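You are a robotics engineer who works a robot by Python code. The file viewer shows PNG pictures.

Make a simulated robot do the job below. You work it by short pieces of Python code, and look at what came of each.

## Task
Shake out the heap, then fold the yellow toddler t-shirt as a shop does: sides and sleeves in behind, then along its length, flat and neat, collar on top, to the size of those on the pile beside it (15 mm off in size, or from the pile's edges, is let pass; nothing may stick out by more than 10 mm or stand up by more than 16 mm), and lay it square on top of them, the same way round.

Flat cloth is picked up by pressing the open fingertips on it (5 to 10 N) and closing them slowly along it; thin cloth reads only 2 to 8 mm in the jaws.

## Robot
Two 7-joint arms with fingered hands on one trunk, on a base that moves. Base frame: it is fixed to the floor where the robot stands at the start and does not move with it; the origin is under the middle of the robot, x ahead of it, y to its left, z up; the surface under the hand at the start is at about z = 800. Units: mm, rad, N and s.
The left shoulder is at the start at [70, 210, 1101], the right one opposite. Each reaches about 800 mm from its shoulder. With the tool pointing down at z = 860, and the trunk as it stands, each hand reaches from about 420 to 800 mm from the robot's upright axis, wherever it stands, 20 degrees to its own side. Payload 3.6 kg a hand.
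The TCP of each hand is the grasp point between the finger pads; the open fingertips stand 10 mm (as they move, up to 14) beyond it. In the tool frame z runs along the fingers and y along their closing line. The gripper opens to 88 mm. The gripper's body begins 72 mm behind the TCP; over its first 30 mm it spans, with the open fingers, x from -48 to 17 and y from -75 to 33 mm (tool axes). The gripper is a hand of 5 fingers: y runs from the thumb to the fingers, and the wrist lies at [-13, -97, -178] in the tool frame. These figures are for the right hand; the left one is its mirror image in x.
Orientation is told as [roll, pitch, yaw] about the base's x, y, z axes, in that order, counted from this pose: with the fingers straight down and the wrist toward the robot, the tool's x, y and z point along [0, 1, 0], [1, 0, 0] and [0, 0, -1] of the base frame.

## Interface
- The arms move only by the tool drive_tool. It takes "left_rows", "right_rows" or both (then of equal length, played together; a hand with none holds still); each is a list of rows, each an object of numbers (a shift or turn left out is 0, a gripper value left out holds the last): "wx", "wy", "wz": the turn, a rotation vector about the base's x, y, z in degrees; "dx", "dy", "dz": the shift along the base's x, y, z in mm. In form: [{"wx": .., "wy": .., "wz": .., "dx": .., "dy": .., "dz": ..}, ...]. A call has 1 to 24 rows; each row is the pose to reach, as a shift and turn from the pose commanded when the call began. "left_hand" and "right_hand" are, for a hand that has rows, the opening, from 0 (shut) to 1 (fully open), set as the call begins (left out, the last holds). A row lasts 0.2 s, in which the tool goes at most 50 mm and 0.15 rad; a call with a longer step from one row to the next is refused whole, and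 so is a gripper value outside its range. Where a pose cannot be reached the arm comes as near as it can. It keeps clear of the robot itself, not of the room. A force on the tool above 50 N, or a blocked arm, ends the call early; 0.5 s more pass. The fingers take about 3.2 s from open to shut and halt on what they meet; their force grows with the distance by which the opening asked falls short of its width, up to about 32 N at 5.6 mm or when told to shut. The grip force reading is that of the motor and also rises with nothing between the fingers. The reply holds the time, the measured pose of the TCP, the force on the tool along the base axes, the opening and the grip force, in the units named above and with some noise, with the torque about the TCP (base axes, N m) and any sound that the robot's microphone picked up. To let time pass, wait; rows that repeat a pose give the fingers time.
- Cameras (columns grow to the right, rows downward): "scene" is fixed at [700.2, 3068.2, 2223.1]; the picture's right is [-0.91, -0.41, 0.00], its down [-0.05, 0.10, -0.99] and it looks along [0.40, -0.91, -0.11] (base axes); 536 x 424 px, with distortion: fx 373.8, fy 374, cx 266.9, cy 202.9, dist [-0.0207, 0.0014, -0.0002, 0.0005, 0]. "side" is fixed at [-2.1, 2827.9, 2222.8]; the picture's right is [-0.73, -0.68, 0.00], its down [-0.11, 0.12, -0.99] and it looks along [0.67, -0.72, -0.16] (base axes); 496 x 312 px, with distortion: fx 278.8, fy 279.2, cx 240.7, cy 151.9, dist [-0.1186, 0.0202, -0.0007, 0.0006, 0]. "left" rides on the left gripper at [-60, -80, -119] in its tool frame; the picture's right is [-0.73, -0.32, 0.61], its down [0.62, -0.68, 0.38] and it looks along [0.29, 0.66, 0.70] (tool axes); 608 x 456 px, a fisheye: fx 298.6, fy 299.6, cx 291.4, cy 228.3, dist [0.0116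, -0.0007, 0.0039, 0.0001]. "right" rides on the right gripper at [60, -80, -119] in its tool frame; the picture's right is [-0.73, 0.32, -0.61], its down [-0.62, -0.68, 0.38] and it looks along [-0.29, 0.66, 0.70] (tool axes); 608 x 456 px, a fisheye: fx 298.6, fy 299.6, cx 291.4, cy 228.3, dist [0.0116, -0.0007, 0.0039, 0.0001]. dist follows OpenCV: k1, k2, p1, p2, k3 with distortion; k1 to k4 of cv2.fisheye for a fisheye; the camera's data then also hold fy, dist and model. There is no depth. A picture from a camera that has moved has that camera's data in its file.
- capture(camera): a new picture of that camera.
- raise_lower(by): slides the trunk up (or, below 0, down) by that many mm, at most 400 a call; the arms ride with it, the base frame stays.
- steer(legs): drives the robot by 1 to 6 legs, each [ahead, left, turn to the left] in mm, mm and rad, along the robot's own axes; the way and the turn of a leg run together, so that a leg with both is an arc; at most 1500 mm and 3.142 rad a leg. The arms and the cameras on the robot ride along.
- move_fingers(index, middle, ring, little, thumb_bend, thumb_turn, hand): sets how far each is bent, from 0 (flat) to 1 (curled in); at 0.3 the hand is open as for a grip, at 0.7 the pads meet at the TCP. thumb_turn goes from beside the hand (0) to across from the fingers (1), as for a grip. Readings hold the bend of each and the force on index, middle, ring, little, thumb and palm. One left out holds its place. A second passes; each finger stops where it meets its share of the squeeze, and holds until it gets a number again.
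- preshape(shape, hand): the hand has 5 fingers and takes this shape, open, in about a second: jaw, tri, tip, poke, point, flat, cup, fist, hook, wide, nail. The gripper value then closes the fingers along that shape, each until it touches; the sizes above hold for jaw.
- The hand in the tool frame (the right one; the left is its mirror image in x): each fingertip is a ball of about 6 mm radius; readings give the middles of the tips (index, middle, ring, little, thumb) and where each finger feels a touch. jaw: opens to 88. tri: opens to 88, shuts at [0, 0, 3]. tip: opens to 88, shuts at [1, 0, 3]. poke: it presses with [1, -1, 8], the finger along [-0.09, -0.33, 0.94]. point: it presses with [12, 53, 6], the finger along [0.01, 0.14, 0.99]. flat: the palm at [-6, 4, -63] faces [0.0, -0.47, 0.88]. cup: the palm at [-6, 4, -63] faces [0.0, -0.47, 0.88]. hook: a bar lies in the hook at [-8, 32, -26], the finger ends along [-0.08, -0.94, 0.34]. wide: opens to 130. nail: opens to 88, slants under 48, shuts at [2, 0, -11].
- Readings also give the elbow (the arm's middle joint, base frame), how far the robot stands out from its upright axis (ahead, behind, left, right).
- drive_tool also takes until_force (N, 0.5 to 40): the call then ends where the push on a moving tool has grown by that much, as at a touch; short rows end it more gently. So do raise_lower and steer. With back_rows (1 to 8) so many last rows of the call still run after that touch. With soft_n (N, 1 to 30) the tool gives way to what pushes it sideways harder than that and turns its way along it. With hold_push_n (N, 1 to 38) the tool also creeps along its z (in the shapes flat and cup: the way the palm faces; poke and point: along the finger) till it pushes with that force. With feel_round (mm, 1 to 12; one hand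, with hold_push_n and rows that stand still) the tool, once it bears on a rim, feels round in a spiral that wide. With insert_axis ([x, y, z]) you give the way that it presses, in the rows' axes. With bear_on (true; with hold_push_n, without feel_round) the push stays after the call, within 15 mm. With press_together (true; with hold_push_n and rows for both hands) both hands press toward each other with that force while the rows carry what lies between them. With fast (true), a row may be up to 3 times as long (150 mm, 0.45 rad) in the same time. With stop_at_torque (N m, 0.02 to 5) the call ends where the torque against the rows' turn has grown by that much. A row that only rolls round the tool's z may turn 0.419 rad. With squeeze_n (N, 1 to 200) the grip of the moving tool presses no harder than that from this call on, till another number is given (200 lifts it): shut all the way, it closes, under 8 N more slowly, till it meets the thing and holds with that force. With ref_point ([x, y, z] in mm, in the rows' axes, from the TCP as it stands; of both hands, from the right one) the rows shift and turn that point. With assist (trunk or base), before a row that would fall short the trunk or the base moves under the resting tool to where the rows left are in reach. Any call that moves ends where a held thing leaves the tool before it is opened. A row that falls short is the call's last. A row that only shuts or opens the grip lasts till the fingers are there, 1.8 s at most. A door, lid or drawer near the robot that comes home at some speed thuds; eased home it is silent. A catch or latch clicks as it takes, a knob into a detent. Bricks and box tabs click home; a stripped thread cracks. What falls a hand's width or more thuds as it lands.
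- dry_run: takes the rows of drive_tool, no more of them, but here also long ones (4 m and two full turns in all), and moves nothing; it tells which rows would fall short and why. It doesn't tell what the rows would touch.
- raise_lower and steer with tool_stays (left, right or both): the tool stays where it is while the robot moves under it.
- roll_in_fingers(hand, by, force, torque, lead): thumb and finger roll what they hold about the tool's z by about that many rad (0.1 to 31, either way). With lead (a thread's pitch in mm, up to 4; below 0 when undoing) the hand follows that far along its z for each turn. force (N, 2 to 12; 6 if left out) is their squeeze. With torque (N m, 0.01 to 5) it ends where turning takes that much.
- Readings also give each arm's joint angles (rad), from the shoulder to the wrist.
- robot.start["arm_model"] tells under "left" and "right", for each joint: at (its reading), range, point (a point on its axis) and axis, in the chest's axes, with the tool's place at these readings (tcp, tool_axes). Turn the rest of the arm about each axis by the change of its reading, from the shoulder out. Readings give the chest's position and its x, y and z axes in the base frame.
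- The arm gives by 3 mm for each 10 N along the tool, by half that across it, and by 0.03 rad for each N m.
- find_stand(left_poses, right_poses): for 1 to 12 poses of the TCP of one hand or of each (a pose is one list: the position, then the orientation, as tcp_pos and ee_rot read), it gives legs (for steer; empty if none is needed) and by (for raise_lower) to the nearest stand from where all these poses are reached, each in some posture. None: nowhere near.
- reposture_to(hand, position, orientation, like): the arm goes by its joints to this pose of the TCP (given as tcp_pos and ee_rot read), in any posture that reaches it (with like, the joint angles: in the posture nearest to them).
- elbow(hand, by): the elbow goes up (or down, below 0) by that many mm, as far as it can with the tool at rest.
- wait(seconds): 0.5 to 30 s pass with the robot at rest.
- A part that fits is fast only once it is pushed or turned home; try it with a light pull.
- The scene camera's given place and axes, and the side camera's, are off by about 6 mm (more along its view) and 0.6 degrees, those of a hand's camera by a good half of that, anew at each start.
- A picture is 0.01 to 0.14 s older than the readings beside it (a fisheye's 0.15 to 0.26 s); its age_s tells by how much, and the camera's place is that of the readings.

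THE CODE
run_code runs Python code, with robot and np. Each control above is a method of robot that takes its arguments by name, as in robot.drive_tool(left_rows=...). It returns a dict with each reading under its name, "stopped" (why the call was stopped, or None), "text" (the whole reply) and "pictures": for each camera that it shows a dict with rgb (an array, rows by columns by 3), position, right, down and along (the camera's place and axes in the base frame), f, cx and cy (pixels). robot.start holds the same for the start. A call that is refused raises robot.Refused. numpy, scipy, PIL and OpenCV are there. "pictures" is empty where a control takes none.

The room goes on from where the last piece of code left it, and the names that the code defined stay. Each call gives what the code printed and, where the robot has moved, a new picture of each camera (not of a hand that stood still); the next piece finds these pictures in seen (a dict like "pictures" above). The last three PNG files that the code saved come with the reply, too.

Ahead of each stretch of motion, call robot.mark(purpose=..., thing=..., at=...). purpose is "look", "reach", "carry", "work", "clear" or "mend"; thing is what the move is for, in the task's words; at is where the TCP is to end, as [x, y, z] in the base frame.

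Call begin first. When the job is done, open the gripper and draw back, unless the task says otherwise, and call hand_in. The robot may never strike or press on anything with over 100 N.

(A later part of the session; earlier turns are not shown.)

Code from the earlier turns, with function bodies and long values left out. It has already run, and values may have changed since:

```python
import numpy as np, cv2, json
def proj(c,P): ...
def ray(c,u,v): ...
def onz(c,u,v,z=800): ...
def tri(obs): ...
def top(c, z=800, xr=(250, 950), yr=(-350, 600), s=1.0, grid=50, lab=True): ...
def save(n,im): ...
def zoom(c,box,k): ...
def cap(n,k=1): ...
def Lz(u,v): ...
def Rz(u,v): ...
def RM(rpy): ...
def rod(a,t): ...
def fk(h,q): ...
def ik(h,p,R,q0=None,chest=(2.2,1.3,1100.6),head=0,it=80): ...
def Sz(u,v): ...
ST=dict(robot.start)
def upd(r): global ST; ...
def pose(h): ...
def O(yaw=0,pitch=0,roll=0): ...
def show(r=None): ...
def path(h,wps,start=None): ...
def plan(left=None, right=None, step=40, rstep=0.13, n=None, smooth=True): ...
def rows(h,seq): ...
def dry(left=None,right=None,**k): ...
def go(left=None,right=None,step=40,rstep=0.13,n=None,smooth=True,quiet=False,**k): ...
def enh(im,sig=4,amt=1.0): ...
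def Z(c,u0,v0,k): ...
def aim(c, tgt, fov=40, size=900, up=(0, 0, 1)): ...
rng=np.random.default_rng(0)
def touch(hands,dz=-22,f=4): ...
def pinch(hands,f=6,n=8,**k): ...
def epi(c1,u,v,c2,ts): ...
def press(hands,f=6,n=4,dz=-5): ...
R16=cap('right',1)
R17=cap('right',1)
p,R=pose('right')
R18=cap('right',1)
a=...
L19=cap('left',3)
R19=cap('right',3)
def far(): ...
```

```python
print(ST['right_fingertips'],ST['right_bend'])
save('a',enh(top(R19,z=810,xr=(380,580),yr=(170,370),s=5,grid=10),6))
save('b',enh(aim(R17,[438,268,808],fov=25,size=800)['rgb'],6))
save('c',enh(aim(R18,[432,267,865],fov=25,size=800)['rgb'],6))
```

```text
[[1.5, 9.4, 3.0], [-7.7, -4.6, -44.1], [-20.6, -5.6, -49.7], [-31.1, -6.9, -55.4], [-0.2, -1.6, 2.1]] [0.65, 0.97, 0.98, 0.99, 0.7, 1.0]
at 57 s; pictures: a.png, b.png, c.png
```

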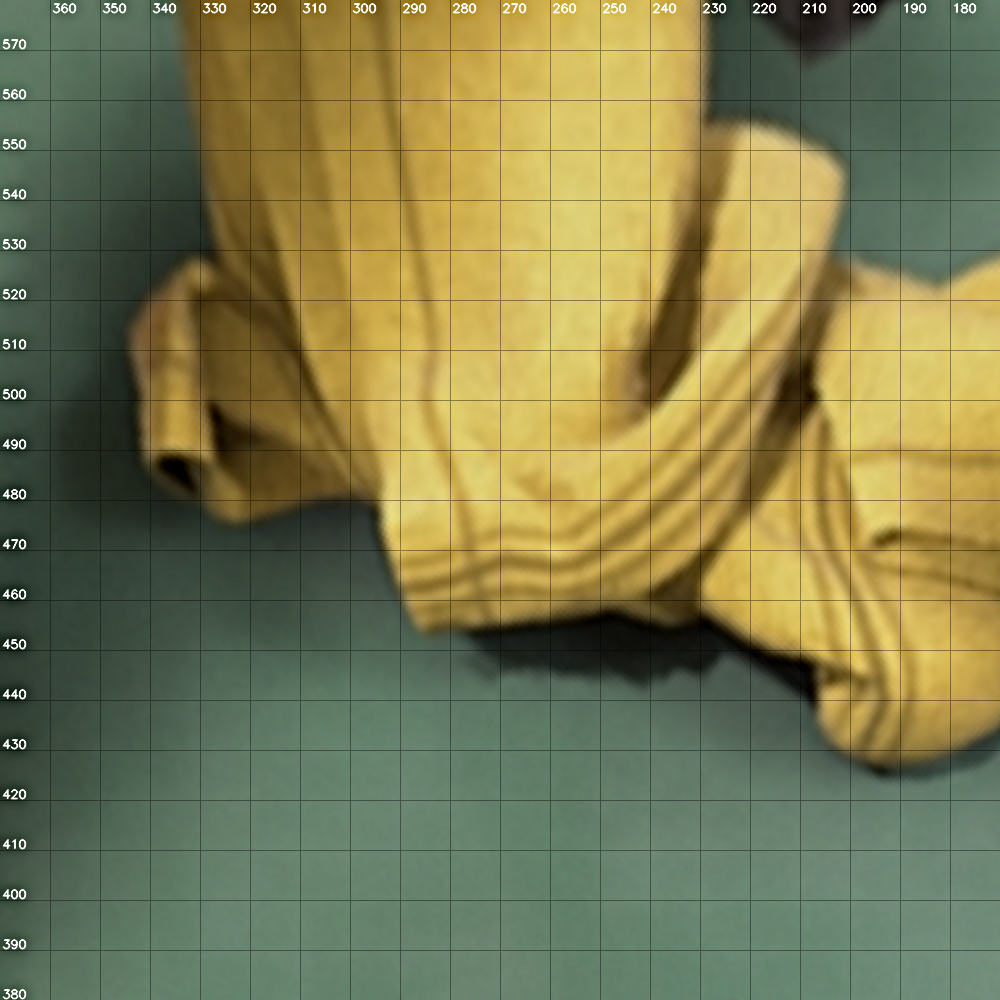

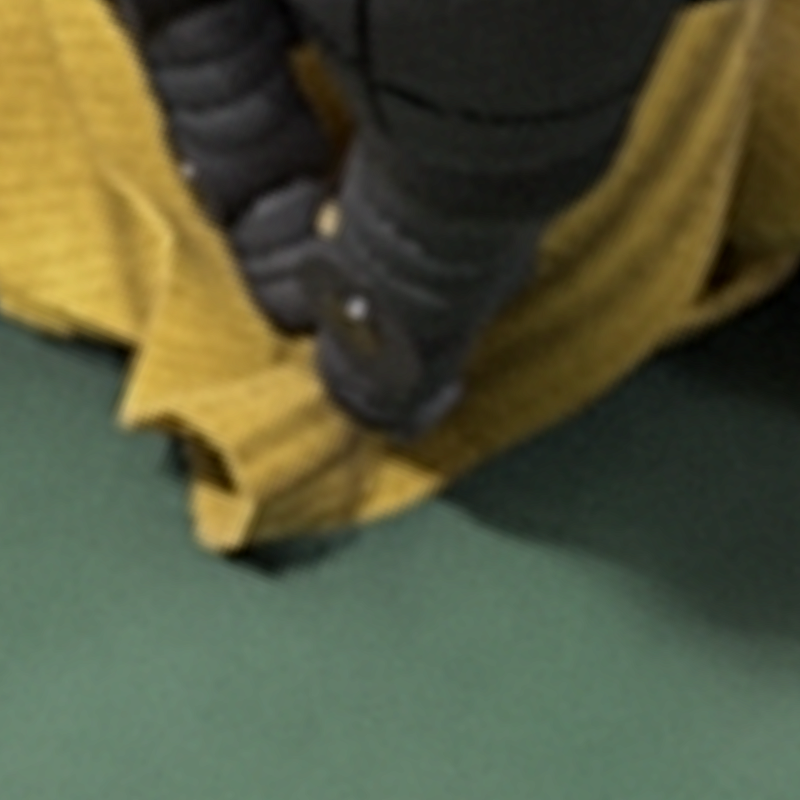

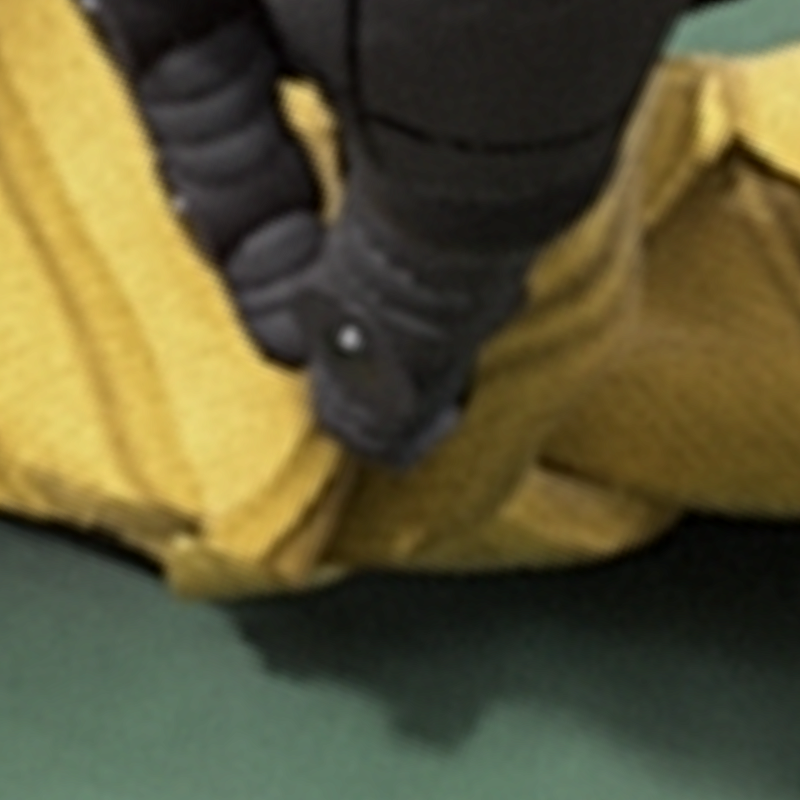

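```python
robot.mark(purpose='mend',thing='yellow t-shirt, take the slipped hem corner again',at=[470,272,826])
a=dict(right=[([420,245,890],O(18,-25)),([425,258,832],O(14,-35))])
dry(**a)
go(**a,right_hand=0.42,step=35)
R20=cap('right',4)
v20=aim(R20,[460,275,815],fov=45,size=900); save('a',enh(v20['rgb'],6))
```

```text
dry 4 rows: right hand would fall short: row 3, 4 (row 3: joint 3, 6 at its end (1 is at the shoulder); short by 9.0 mm and 0.035 rad; another posture of the arm reaches the last pose; with assist the robot looks for a place from which the rows are in reach)
right fingertips at the last pose, as now bent (base frame): [[435.0, 262.0, 835.0], [400.0, 245.0, 864.0], [398.0, 230.0, 868.0], [397.0, 219.0, 872.0], [423.0, 258.0, 829.0]]
t 58.3 stopped None base [-0.4, 168.1, -0.009] chest z 1204.7
  left [660.9, 308.9, 973.2] [ -0.2 -11.8 -25. ] F [-0.7, -0.5, 0.4] w 0.0 g 7.0 [0.0, 0.1, 0.0, 0.1, 0.1, 0.0] q [1.485, 0.712, -1.681, 1.487, 1.072, -0.625, 0.606]
  right [421.4, 247.7, 879.8] [ -0.1 -26.7  17.2] F [0.3, 2.5, -0.3] w 36.8 g 0.1 [0.0, 0.1, 0.1, 0.0, 0.0, 0.0] q [1.841, -0.365, -2.557, 2.033, 0.379, -1.422, 2.724]
  >> ['right hand out of reach, approached as far as the arm can: row 4 (row 4: joint 3, 6 at its end (1 is at the shoulder); short by 19.0 mm and 0.07 rad)', "right joints allow a turn about the tool's z of: [0.0, -3.84]"]
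at 58 s; pictures: scene, right, side, a.png
```

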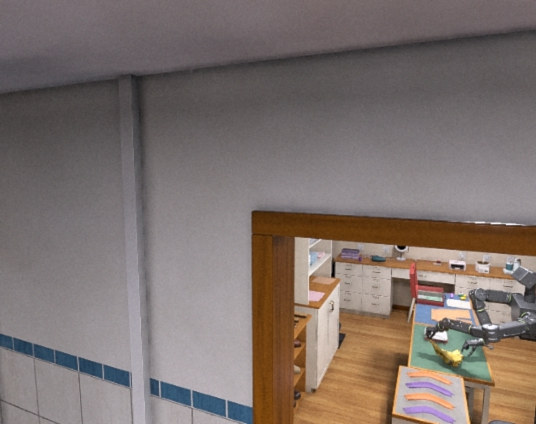

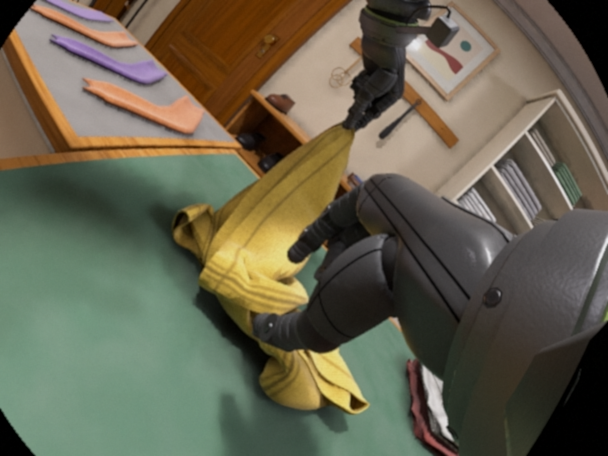

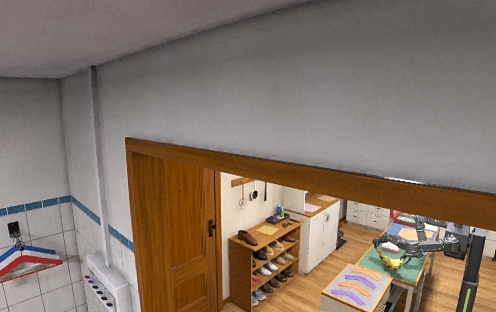

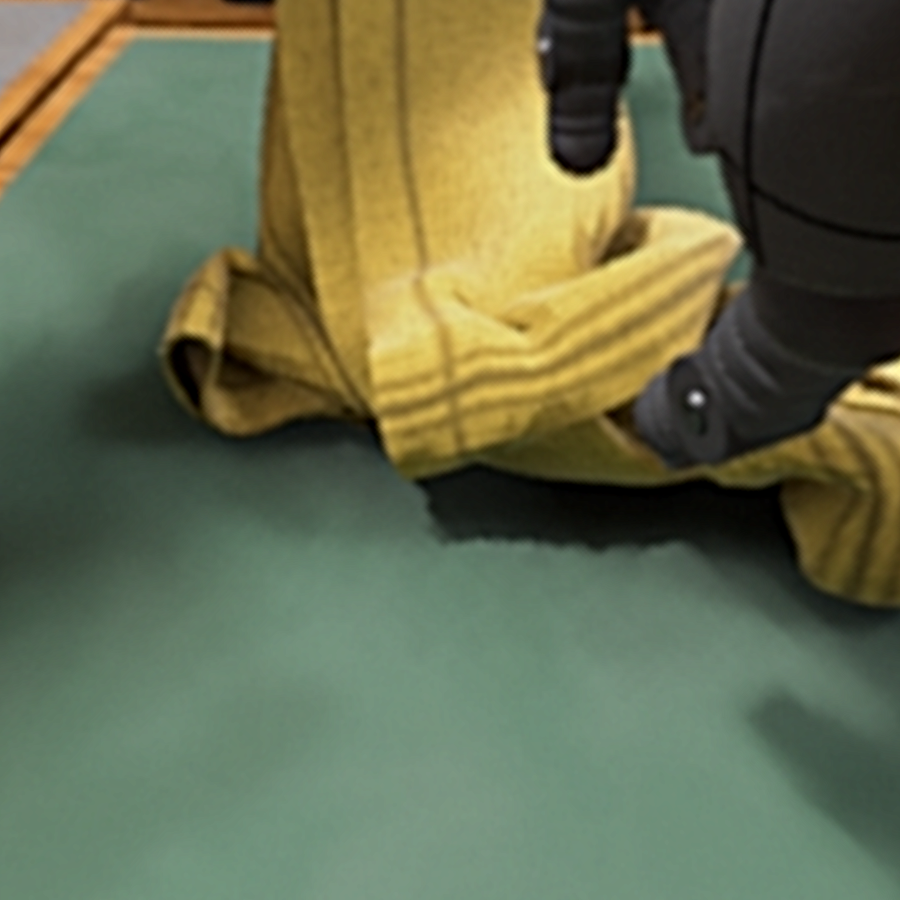

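```python
t19=lambda x,y:(R19,*proj(R19,[x,y,810]))
print('corner low',*tri([(v20,400,472),t19(454,286)]))
print('seam/stitch',*tri([(v20,448,380),t19(467,276)]))
print('stitch top',*tri([(v20,420,280),t19(499,284)]))
print('stitch low',*tri([(v20,463,455),t19(455,272)]))
print('fold tip',*tri([(v20,742,240),t19(545,201)]))
def sols(h,p,R,n=40,chest=None):
    ch=chest or ST['chest position']; out=[]
    for i in range(n):
        q0=np.array([rng.uniform(0.3,2.2),rng.uniform(0,1.2),rng.uniform(-2.4,-0.6),2,rng.uniform(-1,1),-0.8,1.2])
        q,e,pts=ik(h,p,R,q0=q0,chest=ch)
        if e<3e-3: out.append((q,pts[:,3]))
    return sorted(out,key=lambda s:s[1][2])
np.set_printoptions(precision=2,suppress=True)
print(ST['right_elbow'])
for yw,pt in ((14,-35),(30,-30),(45,-30),(30,-20)):
    s=sols('right',[455,270,828],O(yw,pt),n=20); print(yw,pt,len(s))
    for q,el in s[::max(1,len(s)//3)]: print('  ',q,el.round())
```

```text
corner low [451.  284.9 816.3] [array([-1.7, -0.2]), array([0.2, 0.3])]
seam/stitch [453.  274.4 836.8] [array([3.9, 0.5]), array([-0.4, -0.8])]
stitch top [476.5 280.7 844.8] [array([4.1, 0.5]), array([-0.5, -0.8])]
stitch low [449.3 271.6 822. ] [array([2.6, 0.4]), array([-0.3, -0.5])]
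fold tip [530.5 204.9 827.7] [array([1.6, 0.2]), array([-0.1, -0.3])]
[347.0, 82.0, 1256.0]
14 -35 20
   [ 0.44  0.18 -1.36  1.7  -0.73 -1.16  1.37] [208. -69. 930.]
   [ 0.62  0.2  -1.56  1.7  -0.63 -1.28  1.52] [250. -75. 956.]
   [ 0.7   0.2  -1.65  1.7  -0.58 -1.32  1.6 ] [268. -74. 969.]
   [ 0.78  0.19 -1.74  1.7  -0.53 -1.37  1.67] [285. -71. 984.]
30 -30 20
   [ 0.39  0.27 -1.2   1.78 -0.44 -0.85  1.02] [199. -97. 929.]
   [ 0.76  0.33 -1.61  1.78 -0.41 -1.    1.44] [ 277. -113.  986.]
   [ 0.99  0.29 -1.87  1.78 -0.36 -1.09  1.69] [ 320. -103. 1032.]
   [ 1.1   0.25 -2.    1.78 -0.32 -1.13  1.82] [ 338.  -91. 1057.]
45 -30 20
   [ 0.5   0.37 -1.23  1.77 -0.14 -0.59  0.81] [ 222. -128.  949.]
   [ 0.75  0.42 -1.53  1.77 -0.29 -0.65  1.24] [ 272. -139.  992.]
   [ 0.95  0.4  -1.78  1.77 -0.37 -0.71  1.53] [ 308. -135. 1030.]
   [ 1.05  0.37 -1.9   1.77 -0.4  -0.75  1.67] [ 324. -129. 1051.]
30 -20 20
   [ 0.53  0.25 -1.25  1.79 -0.17 -1.02  0.94] [233. -93. 947.]
   [ 0.74  0.3  -1.49  1.79 -0.13 -1.05  1.2 ] [ 278. -104.  985.]
   [ 0.85  0.3  -1.61  1.79 -0.11 -1.06  1.31] [ 298. -105. 1005.]
   [ 1.21  0.21 -2.01  1.79 -0.03 -1.09  1.74] [ 353.  -82. 1085.]
at 58 s; pictures: none, as the robot has not moved
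```

```python
def okdry(left=None,right=None,**k):
    pl=plan(left,right,**k); N=len(next(iter(pl.values())))
    idx=np.unique(np.linspace(0,N-1,min(N,24)).round().astype(int))
    r=robot.dry_run(**{h+'_rows':rows(h,[s[i] for i in idx]) for h,s in pl.items()})
    ok='every row is in reach' in r['text']
    if not ok: print('DRY:',r['text'].split('\n')[0][:700])
    return ok
def sgo(left=None,right=None,step=40,rstep=0.13,n=None,smooth=True,**k):
    if not okdry(left,right,step=step,rstep=rstep,n=n,smooth=smooth): raise RuntimeError('out of reach')
    r=go(left,right,step=step,rstep=rstep,n=n,smooth=smooth,**k)
    if r['stopped'] and 'until_force' not in k: raise RuntimeError(r['stopped'])
    return r
upd(robot.elbow(hand='right',by=-250)); show(); print(ST['right_elbow'])
sgo(right=[([432,258,838],O(24,-34)),([448,264,827],O(24,-35)),([467,272,826],O(24,-35))],step=16,right_hand=0.45)
R21=cap('right',3)
save('a',enh(aim(R21,[465,272,826],fov=45,size=800)['rgb'],6))
```

```text
t 58.8 stopped None base [-0.4, 168.2, -0.009] chest z 1204.7
  left [660.9, 309.0, 973.2] [ -0.2 -11.8 -25. ] F [-0.4, -0.1, 0.1] w 0.0 g 6.7 [0.0, 0.1, 0.0, 0.1, 0.0, 0.0] q [1.485, 0.712, -1.681, 1.485, 1.072, -0.625, 0.606]
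  right [421.5, 247.7, 879.9] [ -0.2 -26.6  17.2] F [0.0, 2.4, -0.1] w 36.8 g 0.1 [0.0, 0.0, 0.0, 0.1, 0.0, 0.0] q [1.841, -0.363, -2.557, 2.033, 0.379, -1.422, 2.723]
  >> ['right hand out of reach, approached as far as the arm can: row 1']
[347.0, 81.0, 1257.0]
DRY: right hand would fall short: row 1, 2, 3, 4, 5 (row 1: joint 3, 6 at its end (1 is at the shoulder); short by 14.0 mm and 0.052 rad; another posture of the arm reaches the last pose; with assist the robot looks for a place from which the rows are in reach)
Traceback (most recent call last):
  File "code37", line 15, in <module>
    sgo(right=[([432,258,838],O(24,-34)),([448,264,827],O(24,-35)),([467,272,826],O(24,-35))],step=16,right_hand=0.45)
    ~~~^^^^^^^^^^^^^^^^^^^^^^^^^^^^^^^^^^^^^^^^^^^^^^^^^^^^^^^^^^^^^^^^^^^^^^^^^^^^^^^^^^^^^^^^^^^^^^^^^^^^^^^^^^^^^^^
  File "code37", line 10, in sgo
    if not okdry(left,right,step=step,rstep=rstep,n=n,smooth=smooth): raise RuntimeError('out of reach')
                                                                      ^^^^^^^^^^^^^^^^^^^^^^^^^^^^^^^^^^
RuntimeError: out of reach
at 59 s; pictures: scene, side
```

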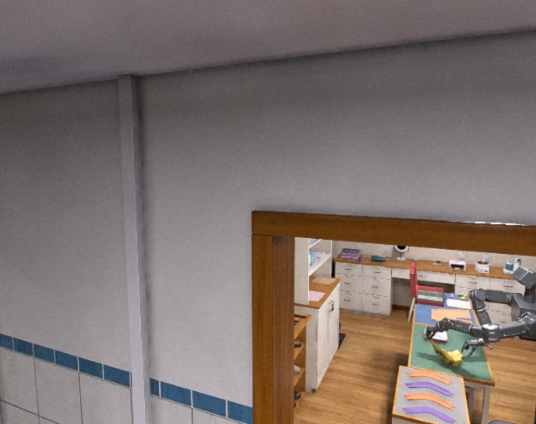

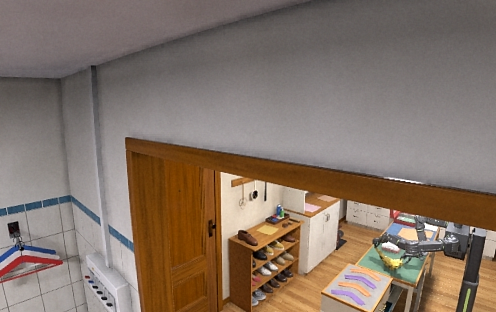

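```python
ch=ST['chest position']; qR=np.array(ST['right_joint angles'])
qt,e,pts=ik('right',[415,250,860],O(24,-33),q0=[0.8,0.3,-1.65,1.9,-0.45,-1.1,1.5],chest=ch)
print(qt,e,pts[:,3])
for s in np.linspace(0,1,9):
    p,R,pts,_=fk('right',qR+(qt-qR)*s); print((p+ch).round(),(pts[3]+ch).round(),(pts[5]+ch).round(),R[:,2])
```

```text
[ 0.74  0.37 -1.67  1.99 -0.51 -1.27  1.48] 0.0001378471888995968 [ 270.11 -125.06  984.04]
[421. 247. 882.] [ 349.   82. 1257.] [265. 186. 997.] [ 0.43  0.13 -0.89]
[383. 281. 868.] [ 362.   58. 1222.] [246. 200. 994.] [ 0.33  0.21 -0.92]
[357. 309. 866.] [ 370.   33. 1184.] [234. 210. 994.] [ 0.26  0.28 -0.92]
[344. 329. 872.] [ 370.    8. 1145.] [228. 217. 996.] [ 0.23  0.35 -0.91]
[344. 338. 879.] [ 362.  -18. 1106.] [229. 218. 996.] [ 0.23  0.39 -0.89]
[355. 335. 884.] [ 348.  -44. 1069.] [234. 214. 993.] [ 0.27  0.41 -0.87]
[374. 320. 883.] [ 328.  -71. 1036.] [242. 204. 986.] [ 0.34  0.39 -0.85]
[395. 291. 875.] [ 301.  -98. 1007.] [251. 188. 973.] [ 0.42  0.33 -0.85]
[415. 250. 860.] [ 270. -125.  984.] [257. 166. 956.] [ 0.5   0.22 -0.84]
at 59 s; pictures: none, as the robot has not moved
```

```python
upd(robot.reposture_to(hand='right',position=[415,250,860],orientation=[0,float(np.radians(-33)),float(np.radians(24))],like=[float(x) for x in qt])); show(); print(ST['right_elbow'])
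sgo(right=[([432,258,834],O(24,-34)),([448,264,826],O(24,-35)),([467,272,826],O(24,-35))],step=16,right_hand=0.45)
R21=cap('right',3)
save('a',enh(aim(R21,[465,272,826],fov=45,size=800)['rgb'],6))
```

```text
t 61.8 stopped None base [-0.4, 168.2, -0.009] chest z 1205.5
  left [660.7, 308.8, 973.2] [ -0.2 -11.8 -25. ] F [-0.4, -0.7, 0.4] w 0.0 g 6.7 [0.0, 0.0, 0.0, 0.0, 0.1, 0.0] q [1.485, 0.712, -1.682, 1.484, 1.072, -0.621, 0.604]
  right [414.7, 249.9, 859.7] [ -0.1 -33.   24. ] F [0.3, 3.0, -0.1] w 36.8 g 0.1 [0.1, 0.0, 0.0, 0.0, 0.0, 0.0] q [0.686, 0.37, -1.62, 1.997, -0.534, -1.25, 1.431]
[257.0, -127.1, 975.0]
t 63.4 stopped None base [-0.4, 168.2, -0.009] chest z 1204.6
  left [660.7, 308.9, 973.3] [ -0.2 -11.8 -25. ] F [-0.4, -0.6, 0.3] w 0.0 g 7.5 [0.0, 0.0, 0.0, 0.0, 0.1, 0.1] q [1.487, 0.712, -1.682, 1.485, 1.072, -0.625, 0.604]
  right [466.7, 271.8, 826.3] [ -0.1 -34.6  24. ] F [0.0, 3.3, -0.4] w 38.8 g 0.0 [0.0, 0.0, 0.1, 0.1, 0.0, 0.0] q [0.709, 0.278, -1.599, 1.719, -0.565, -1.08, 1.531]
  >> ["right joints allow a turn about the tool's z of: [0.873, -4.363]"]
at 63 s; pictures: scene, right, side, a.png
```

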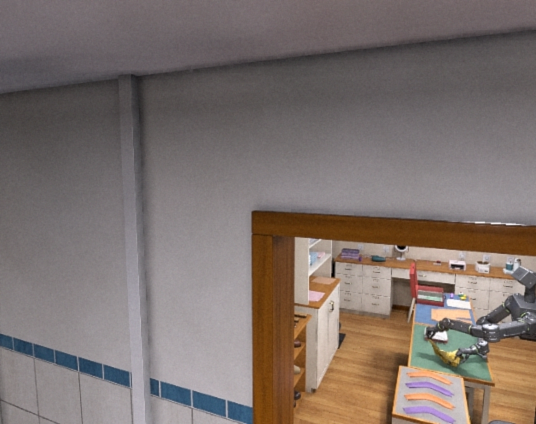

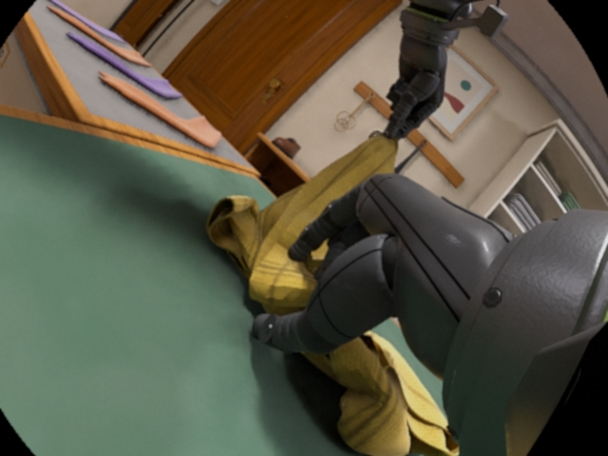

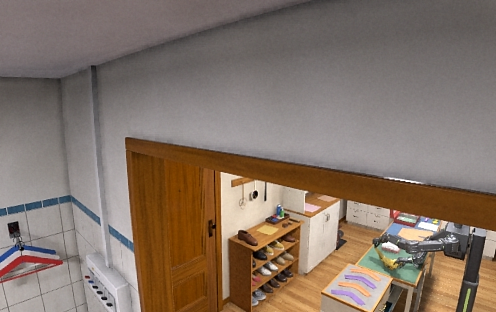

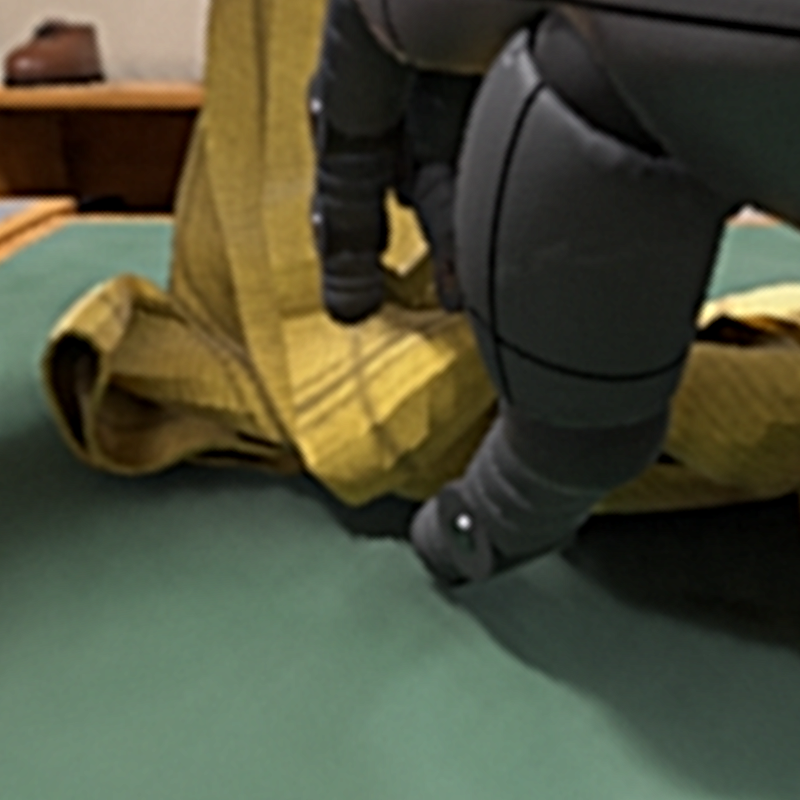

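```python
upd(robot.drive_tool(right_rows=[dict(dx=2,dy=1.5,dz=-1),dict(dx=4,dy=3,dz=-2),dict(dx=6,dy=4,dz=-3)]+[dict(dx=6,dy=4,dz=-3)]*4,right_hand=0,squeeze_n=12)); show(); print(ST['right_fingertips'])
R22=cap('right',2)
robot.mark(purpose='work',thing='yellow t-shirt, lift by both hem corners',at=[470,130,1270])
sgo(right=[([465,262,885],O(24,-30))],step=15); print(ST['right_fingertips'])
R23=cap('right',2)
save('a',np.hstack([enh(aim(R22,[470,275,824],fov=35,size=700)['rgb'],6),enh(aim(R23,pose('right')[0],fov=45,size=700)['rgb'],6)]))
```

```text
t 65.4 stopped None base [-0.4, 168.2, -0.009] chest z 1204.6
  left [660.7, 308.9, 973.2] [ -0.2 -11.8 -25. ] F [-0.5, -0.9, 0.4] w 0.0 g 6.9 [0.0, 0.0, 0.1, 0.0, 0.1, 0.0] q [1.487, 0.712, -1.682, 1.485, 1.073, -0.623, 0.604]
  right [473.2, 276.4, 823.3] [ -0.2 -34.7  24. ] F [0.1, 3.2, 0.3] w 0.0 g 7.2 [0.1, 0.0, 0.0, 0.1, 0.0, 0.0] q [0.712, 0.258, -1.592, 1.681, -0.564, -1.059, 1.536]
  >> ["right joints allow a turn about the tool's z of: [0.873, -4.363]"]
[[1.2, 5.9, 3.7], [-6.8, -2.7, -39.7], [-20.7, -7.2, -46.5], [-30.9, -6.8, -52.3], [-0.4, -8.2, 4.5]]
t 67.1 stopped None base [-0.4, 168.2, -0.009] chest z 1205.4
  left [660.8, 308.8, 973.2] [ -0.2 -11.8 -25. ] F [-0.4, -0.5, 0.2] w 0.0 g 6.7 [0.0, 0.0, 0.1, 0.0, 0.1, 0.0] q [1.485, 0.712, -1.682, 1.485, 1.072, -0.623, 0.606]
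  right [465.1, 262.0, 885.0] [  0.1 -30.2  24.1] F [0.8, 3.0, -0.4] w 0.0 g 12.4 [0.0, 0.1, 0.0, 0.1, 0.0, 0.0] q [0.803, 0.325, -1.532, 1.923, -0.311, -1.197, 1.354]
  >> ["right joints allow a turn about the tool's z of: [0.698, -2.967]"]
[[1.0, 4.8, 3.4], [-6.8, -2.2, -49.4], [-21.1, -4.6, -54.6], [-30.9, -5.0, -59.0], [-0.1, -7.0, 4.3]]
at 67 s; pictures: scene, right, side, a.png
```

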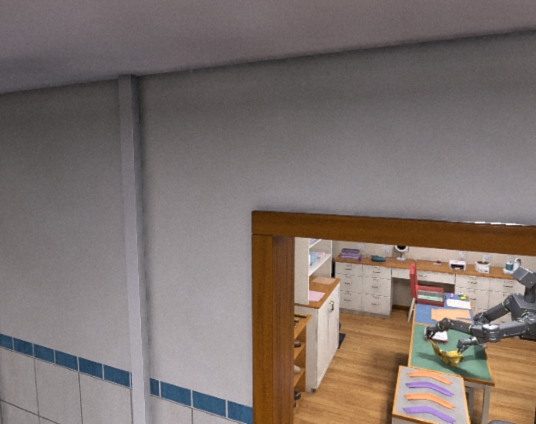

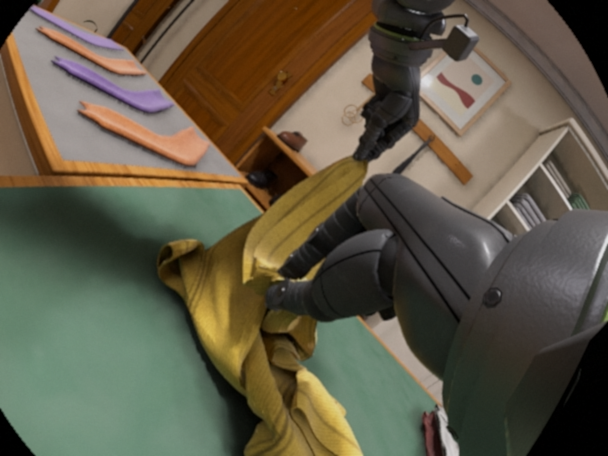

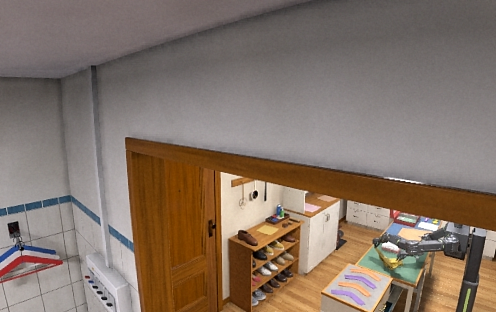

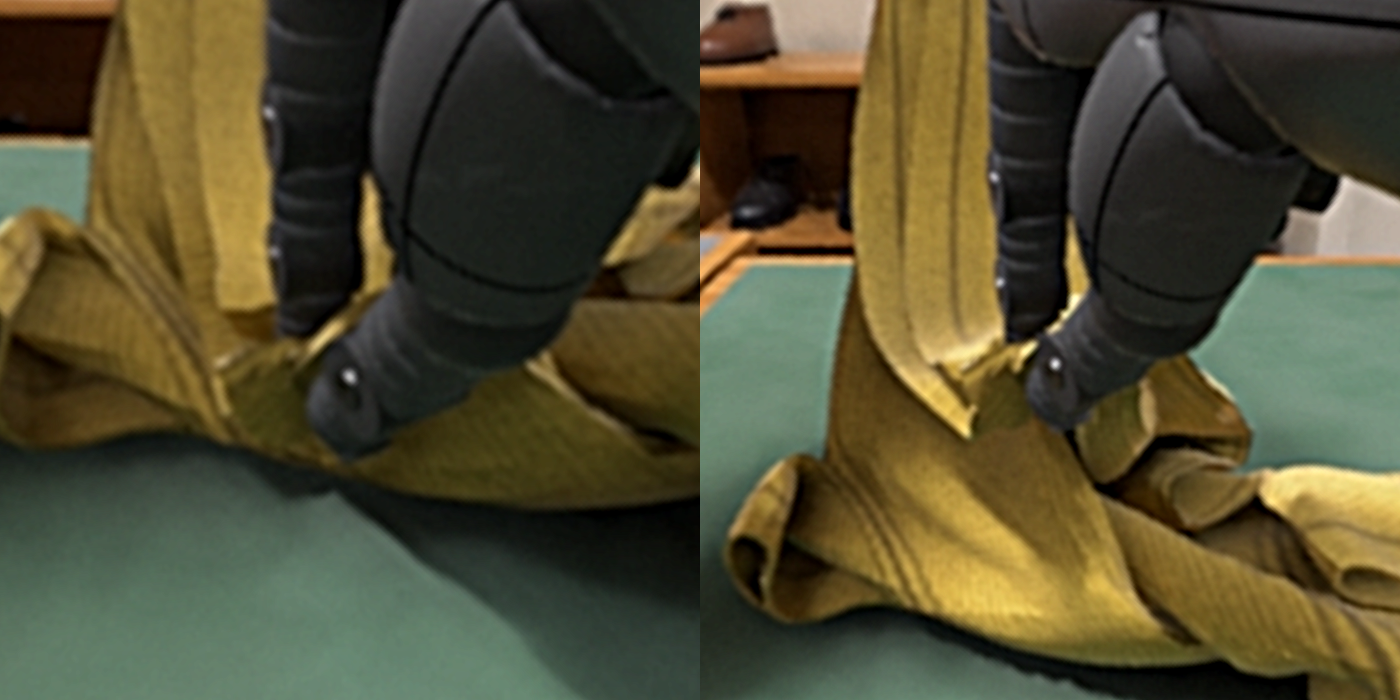

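```python
a=dict(left=[([650,312,1020],O(-25,-14)),([625,320,1130],O(-25,-20)),([605,328,1270],O(-25,-28))],
       right=[([462,215,1000],O(24,-28)),([470,165,1130],O(22,-27)),([480,142,1270],O(20,-28))])
sgo(**a,step=28,squeeze_n=12)
L24=cap('left',3);R24=cap('right',3)
save('c',far())
```

```text
t 70.7 stopped None base [-0.4, 168.2, -0.009] chest z 1205.5
  left [605.0, 327.5, 1270.5] [  0.2 -27.9 -25.2] F [0.0, -0.4, -0.5] w 0.0 g 11.8 [0.0, 0.0, 0.0, 0.0, 0.0, 0.0] q [1.901, 0.927, -1.431, 1.77, 1.309, -0.909, 0.567]
  right [480.4, 141.8, 1270.5] [  0.1 -28.1  20.1] F [0.4, 2.7, -1.1] w 0.0 g 12.2 [0.1, 0.0, 0.1, 0.1, 0.0, 0.1] q [2.185, 0.695, -1.574, 2.18, 1.098, -1.208, 1.339]
  >> ["left joints allow a turn about the tool's z of: [1.396, -2.094]", "right joints allow a turn about the tool's z of: [2.094, -2.269]"]
at 71 s; pictures: scene, right, left, side, c.png
```

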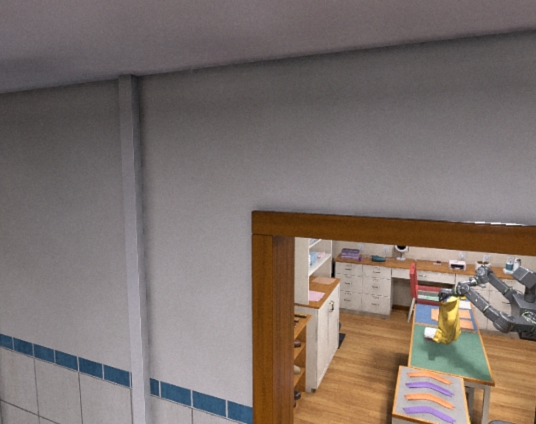

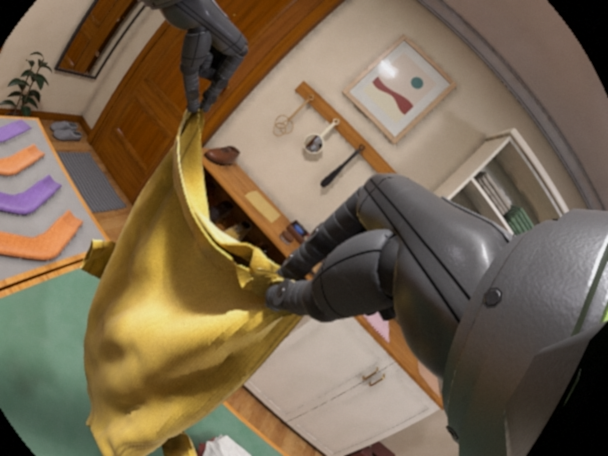

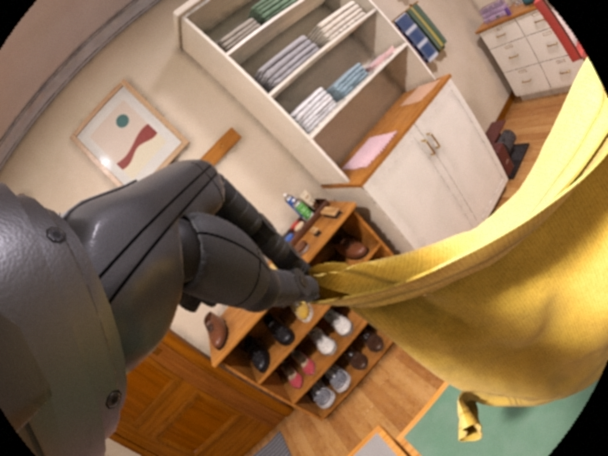

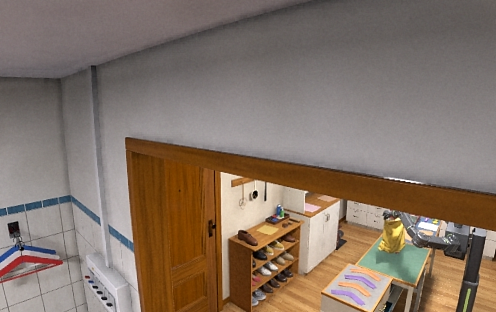

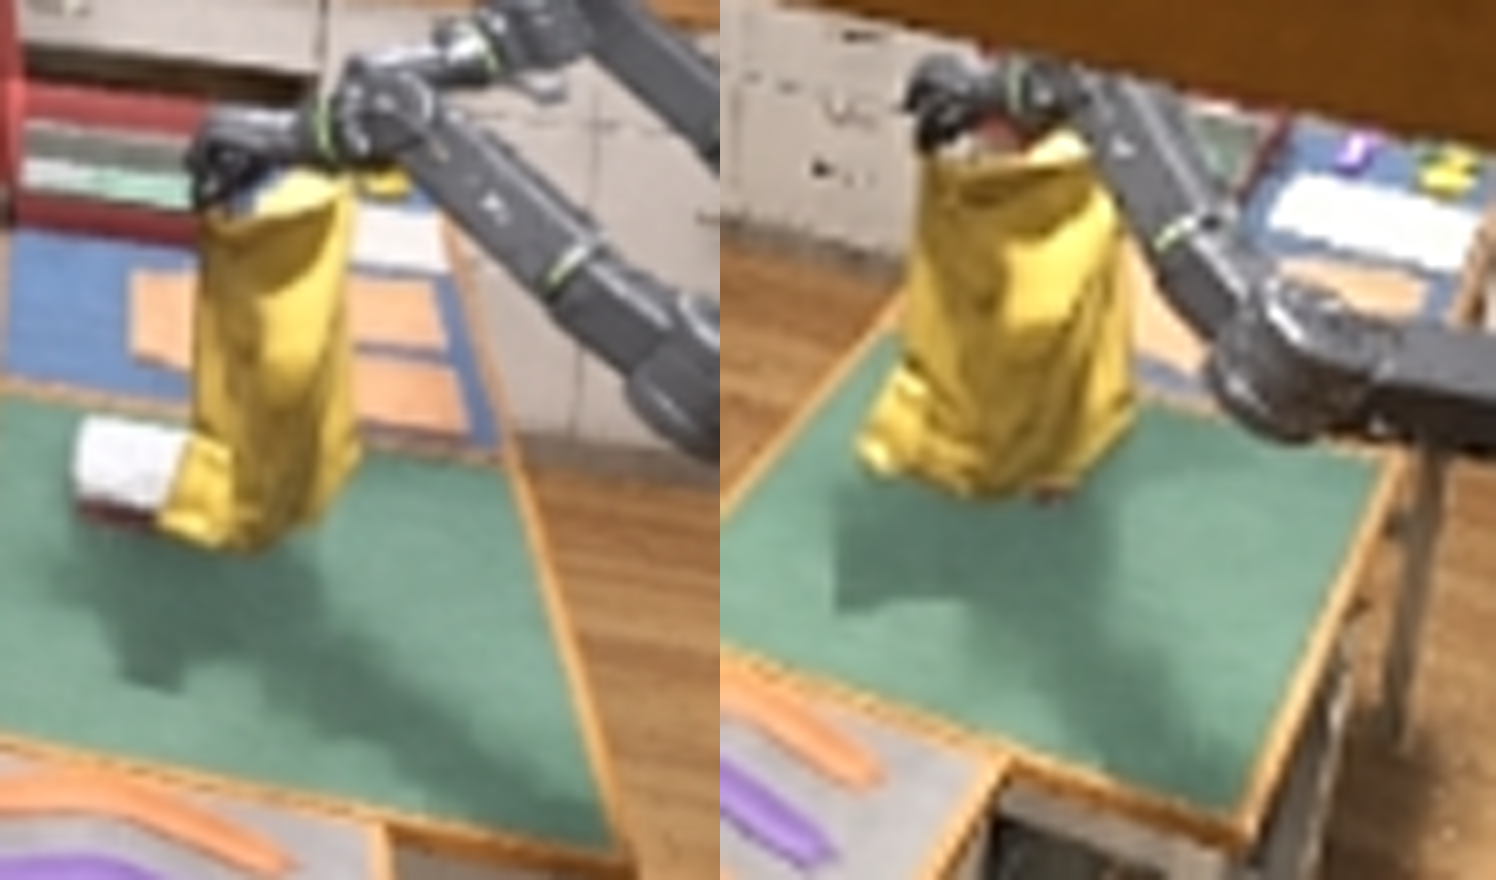

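```python
robot.mark(purpose='work',thing='yellow t-shirt, shake it out',at=[472,130,1270])
pl,Rl=pose('left');pr,Rr=pose('right')
u=(pl-pr)/np.linalg.norm(pl-pr); mid=(pl+pr)/2; nrm=np.array([u[1],-u[0],0])
def pair(m,w,u=u): return m+u*w/2,m-u*w/2
seqL=[];seqR=[]
offs=[(0,10,236),(0,25,246),(25,55,250),(-15,-15,250),(25,55,250),(-15,-15,250),(25,55,250),(-15,-15,250),(0,0,252),(0,0,252),(0,0,252),(0,0,252)]
for a_,z_,w_ in offs:
    l,r=pair(mid+nrm*a_+[0,0,z_],w_); seqL.append((l,Rl));seqR.append((r,Rr))
print(robot.dry_run(left_rows=rows('left',seqL),right_rows=rows('right',seqR))['text'][:200])
upd(robot.drive_tool(left_rows=rows('left',seqL),right_rows=rows('right',seqR),fast=True)); show()
save('c',far())
```

```text
every row is in reach
left fingertips at the last pose, as now bent (base frame): [[619.0, 335.0, 1270.0], [593.0, 356.0, 1313.0], [596.0, 370.0, 1318.0], [597.0, 381.0, 1321.0], [609.0, 341.0, 1265.0
t 74.5 stopped None base [-0.4, 168.2, -0.009] chest z 1205.6
  left [613.5, 339.2, 1270.3] [  0.2 -27.9 -25.2] F [-0.3, -0.4, -0.2] w 0.0 g 12.4 [0.0, 0.1, 0.0, 0.0, 0.1, 0.1] q [1.899, 0.934, -1.44, 1.73, 1.344, -0.888, 0.511]
  right [472.6, 129.9, 1270.2] [  0.1 -28.1  20.1] F [0.2, 2.6, -0.9] w 0.0 g 11.6 [0.0, 0.0, 0.0, 0.0, 0.0, 0.0] q [2.269, 0.74, -1.648, 2.22, 1.126, -1.161, 1.36]
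  >> ["left joints allow a turn about the tool's z of: [1.396, -2.094]", "right joints allow a turn about the tool's z of: [2.094, -2.269]"]
at 75 s; pictures: scene, right, left, side, c.png
```

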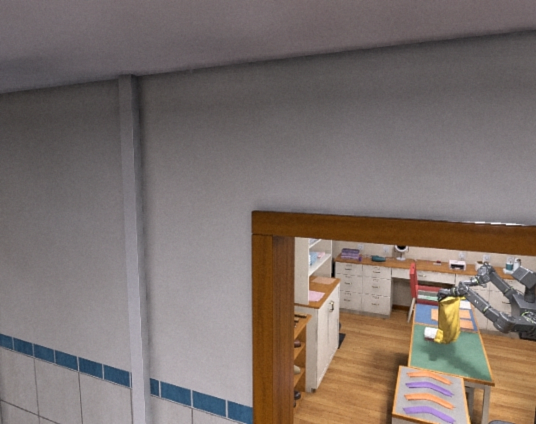

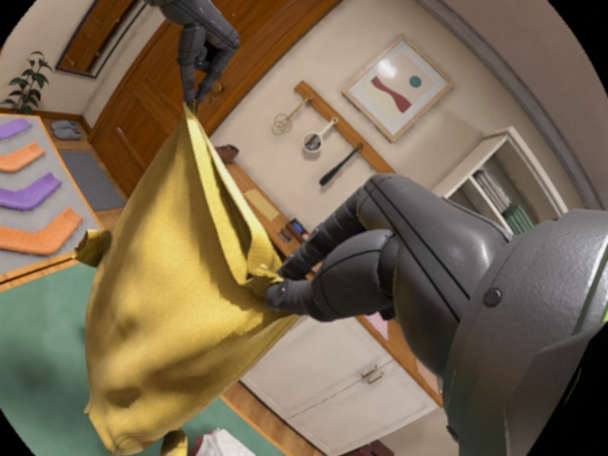

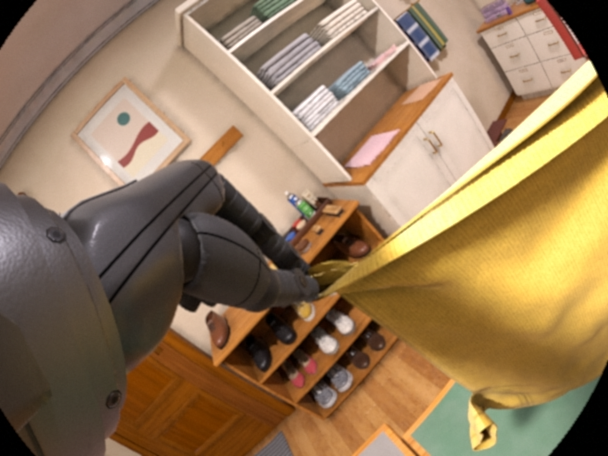

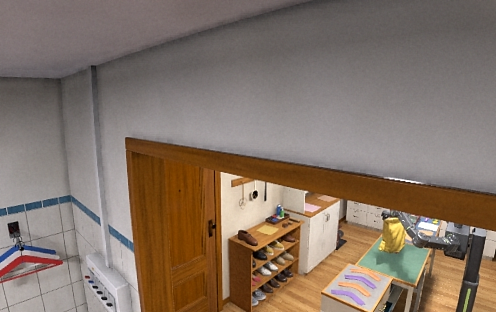

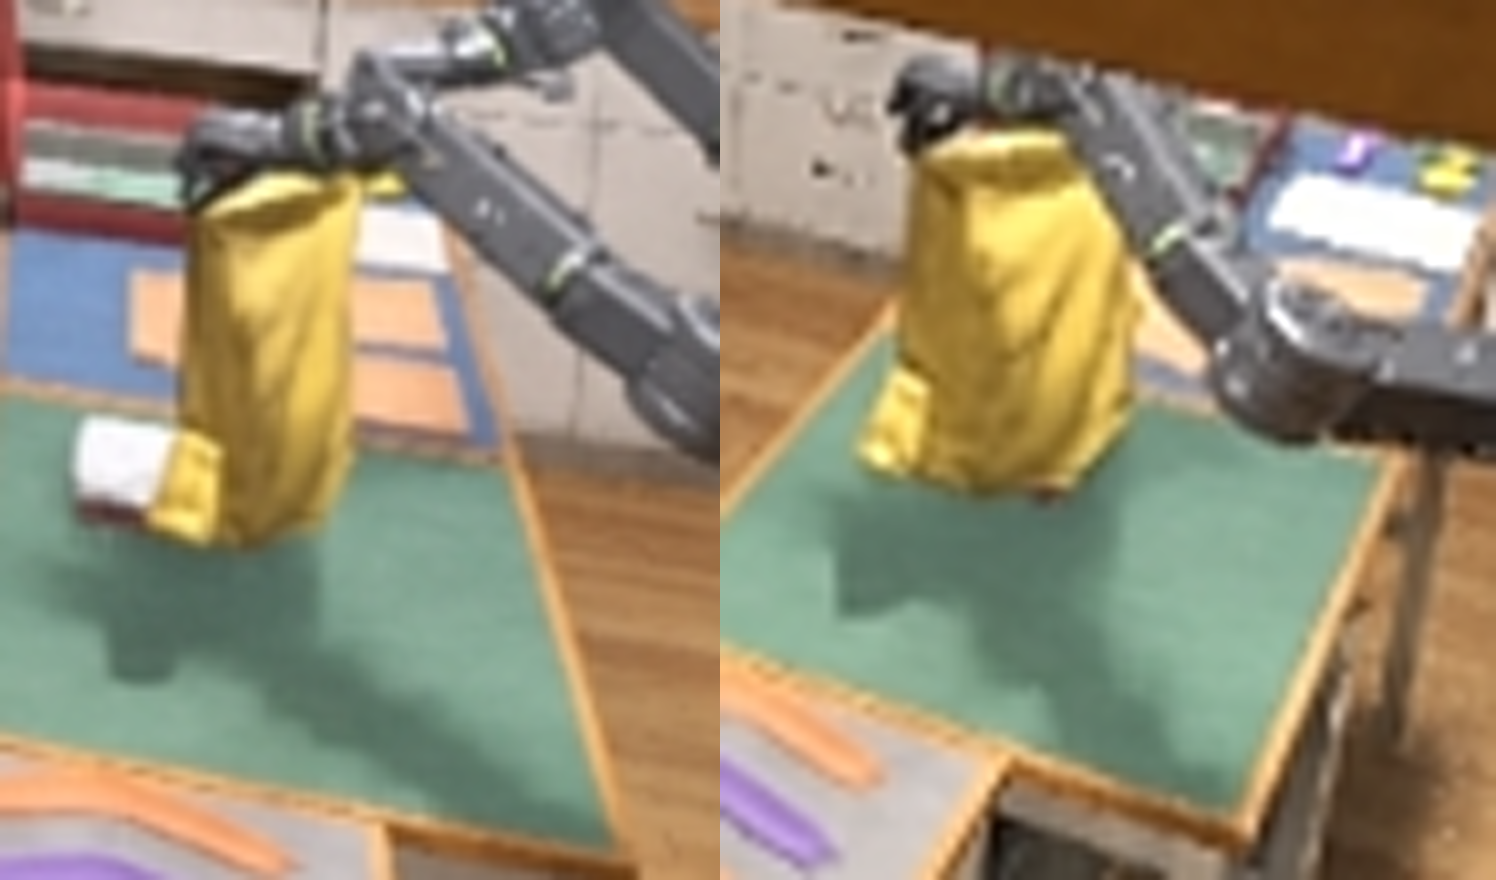

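```python
sc=cap('scene',16);sd=cap('side',16);R25=cap('right',6);L25=cap('left',6)
def big(c,box,k):
    u0,v0,u1,v1=box
    return enh(cv2.resize(np.ascontiguousarray(c['rgb'][v0:v1,u0:u1]),None,fx=k,fy=k,interpolation=cv2.INTER_LANCZOS4),k*1.2,1.0)
save('a',np.hstack([big(sc,(430,308,466,348),20),big(sd,(375,217,411,257),20)]))
save('b',big(R25,(60,300,260,456),6))
```

```text
at 76 s; pictures: a.png, b.png
```

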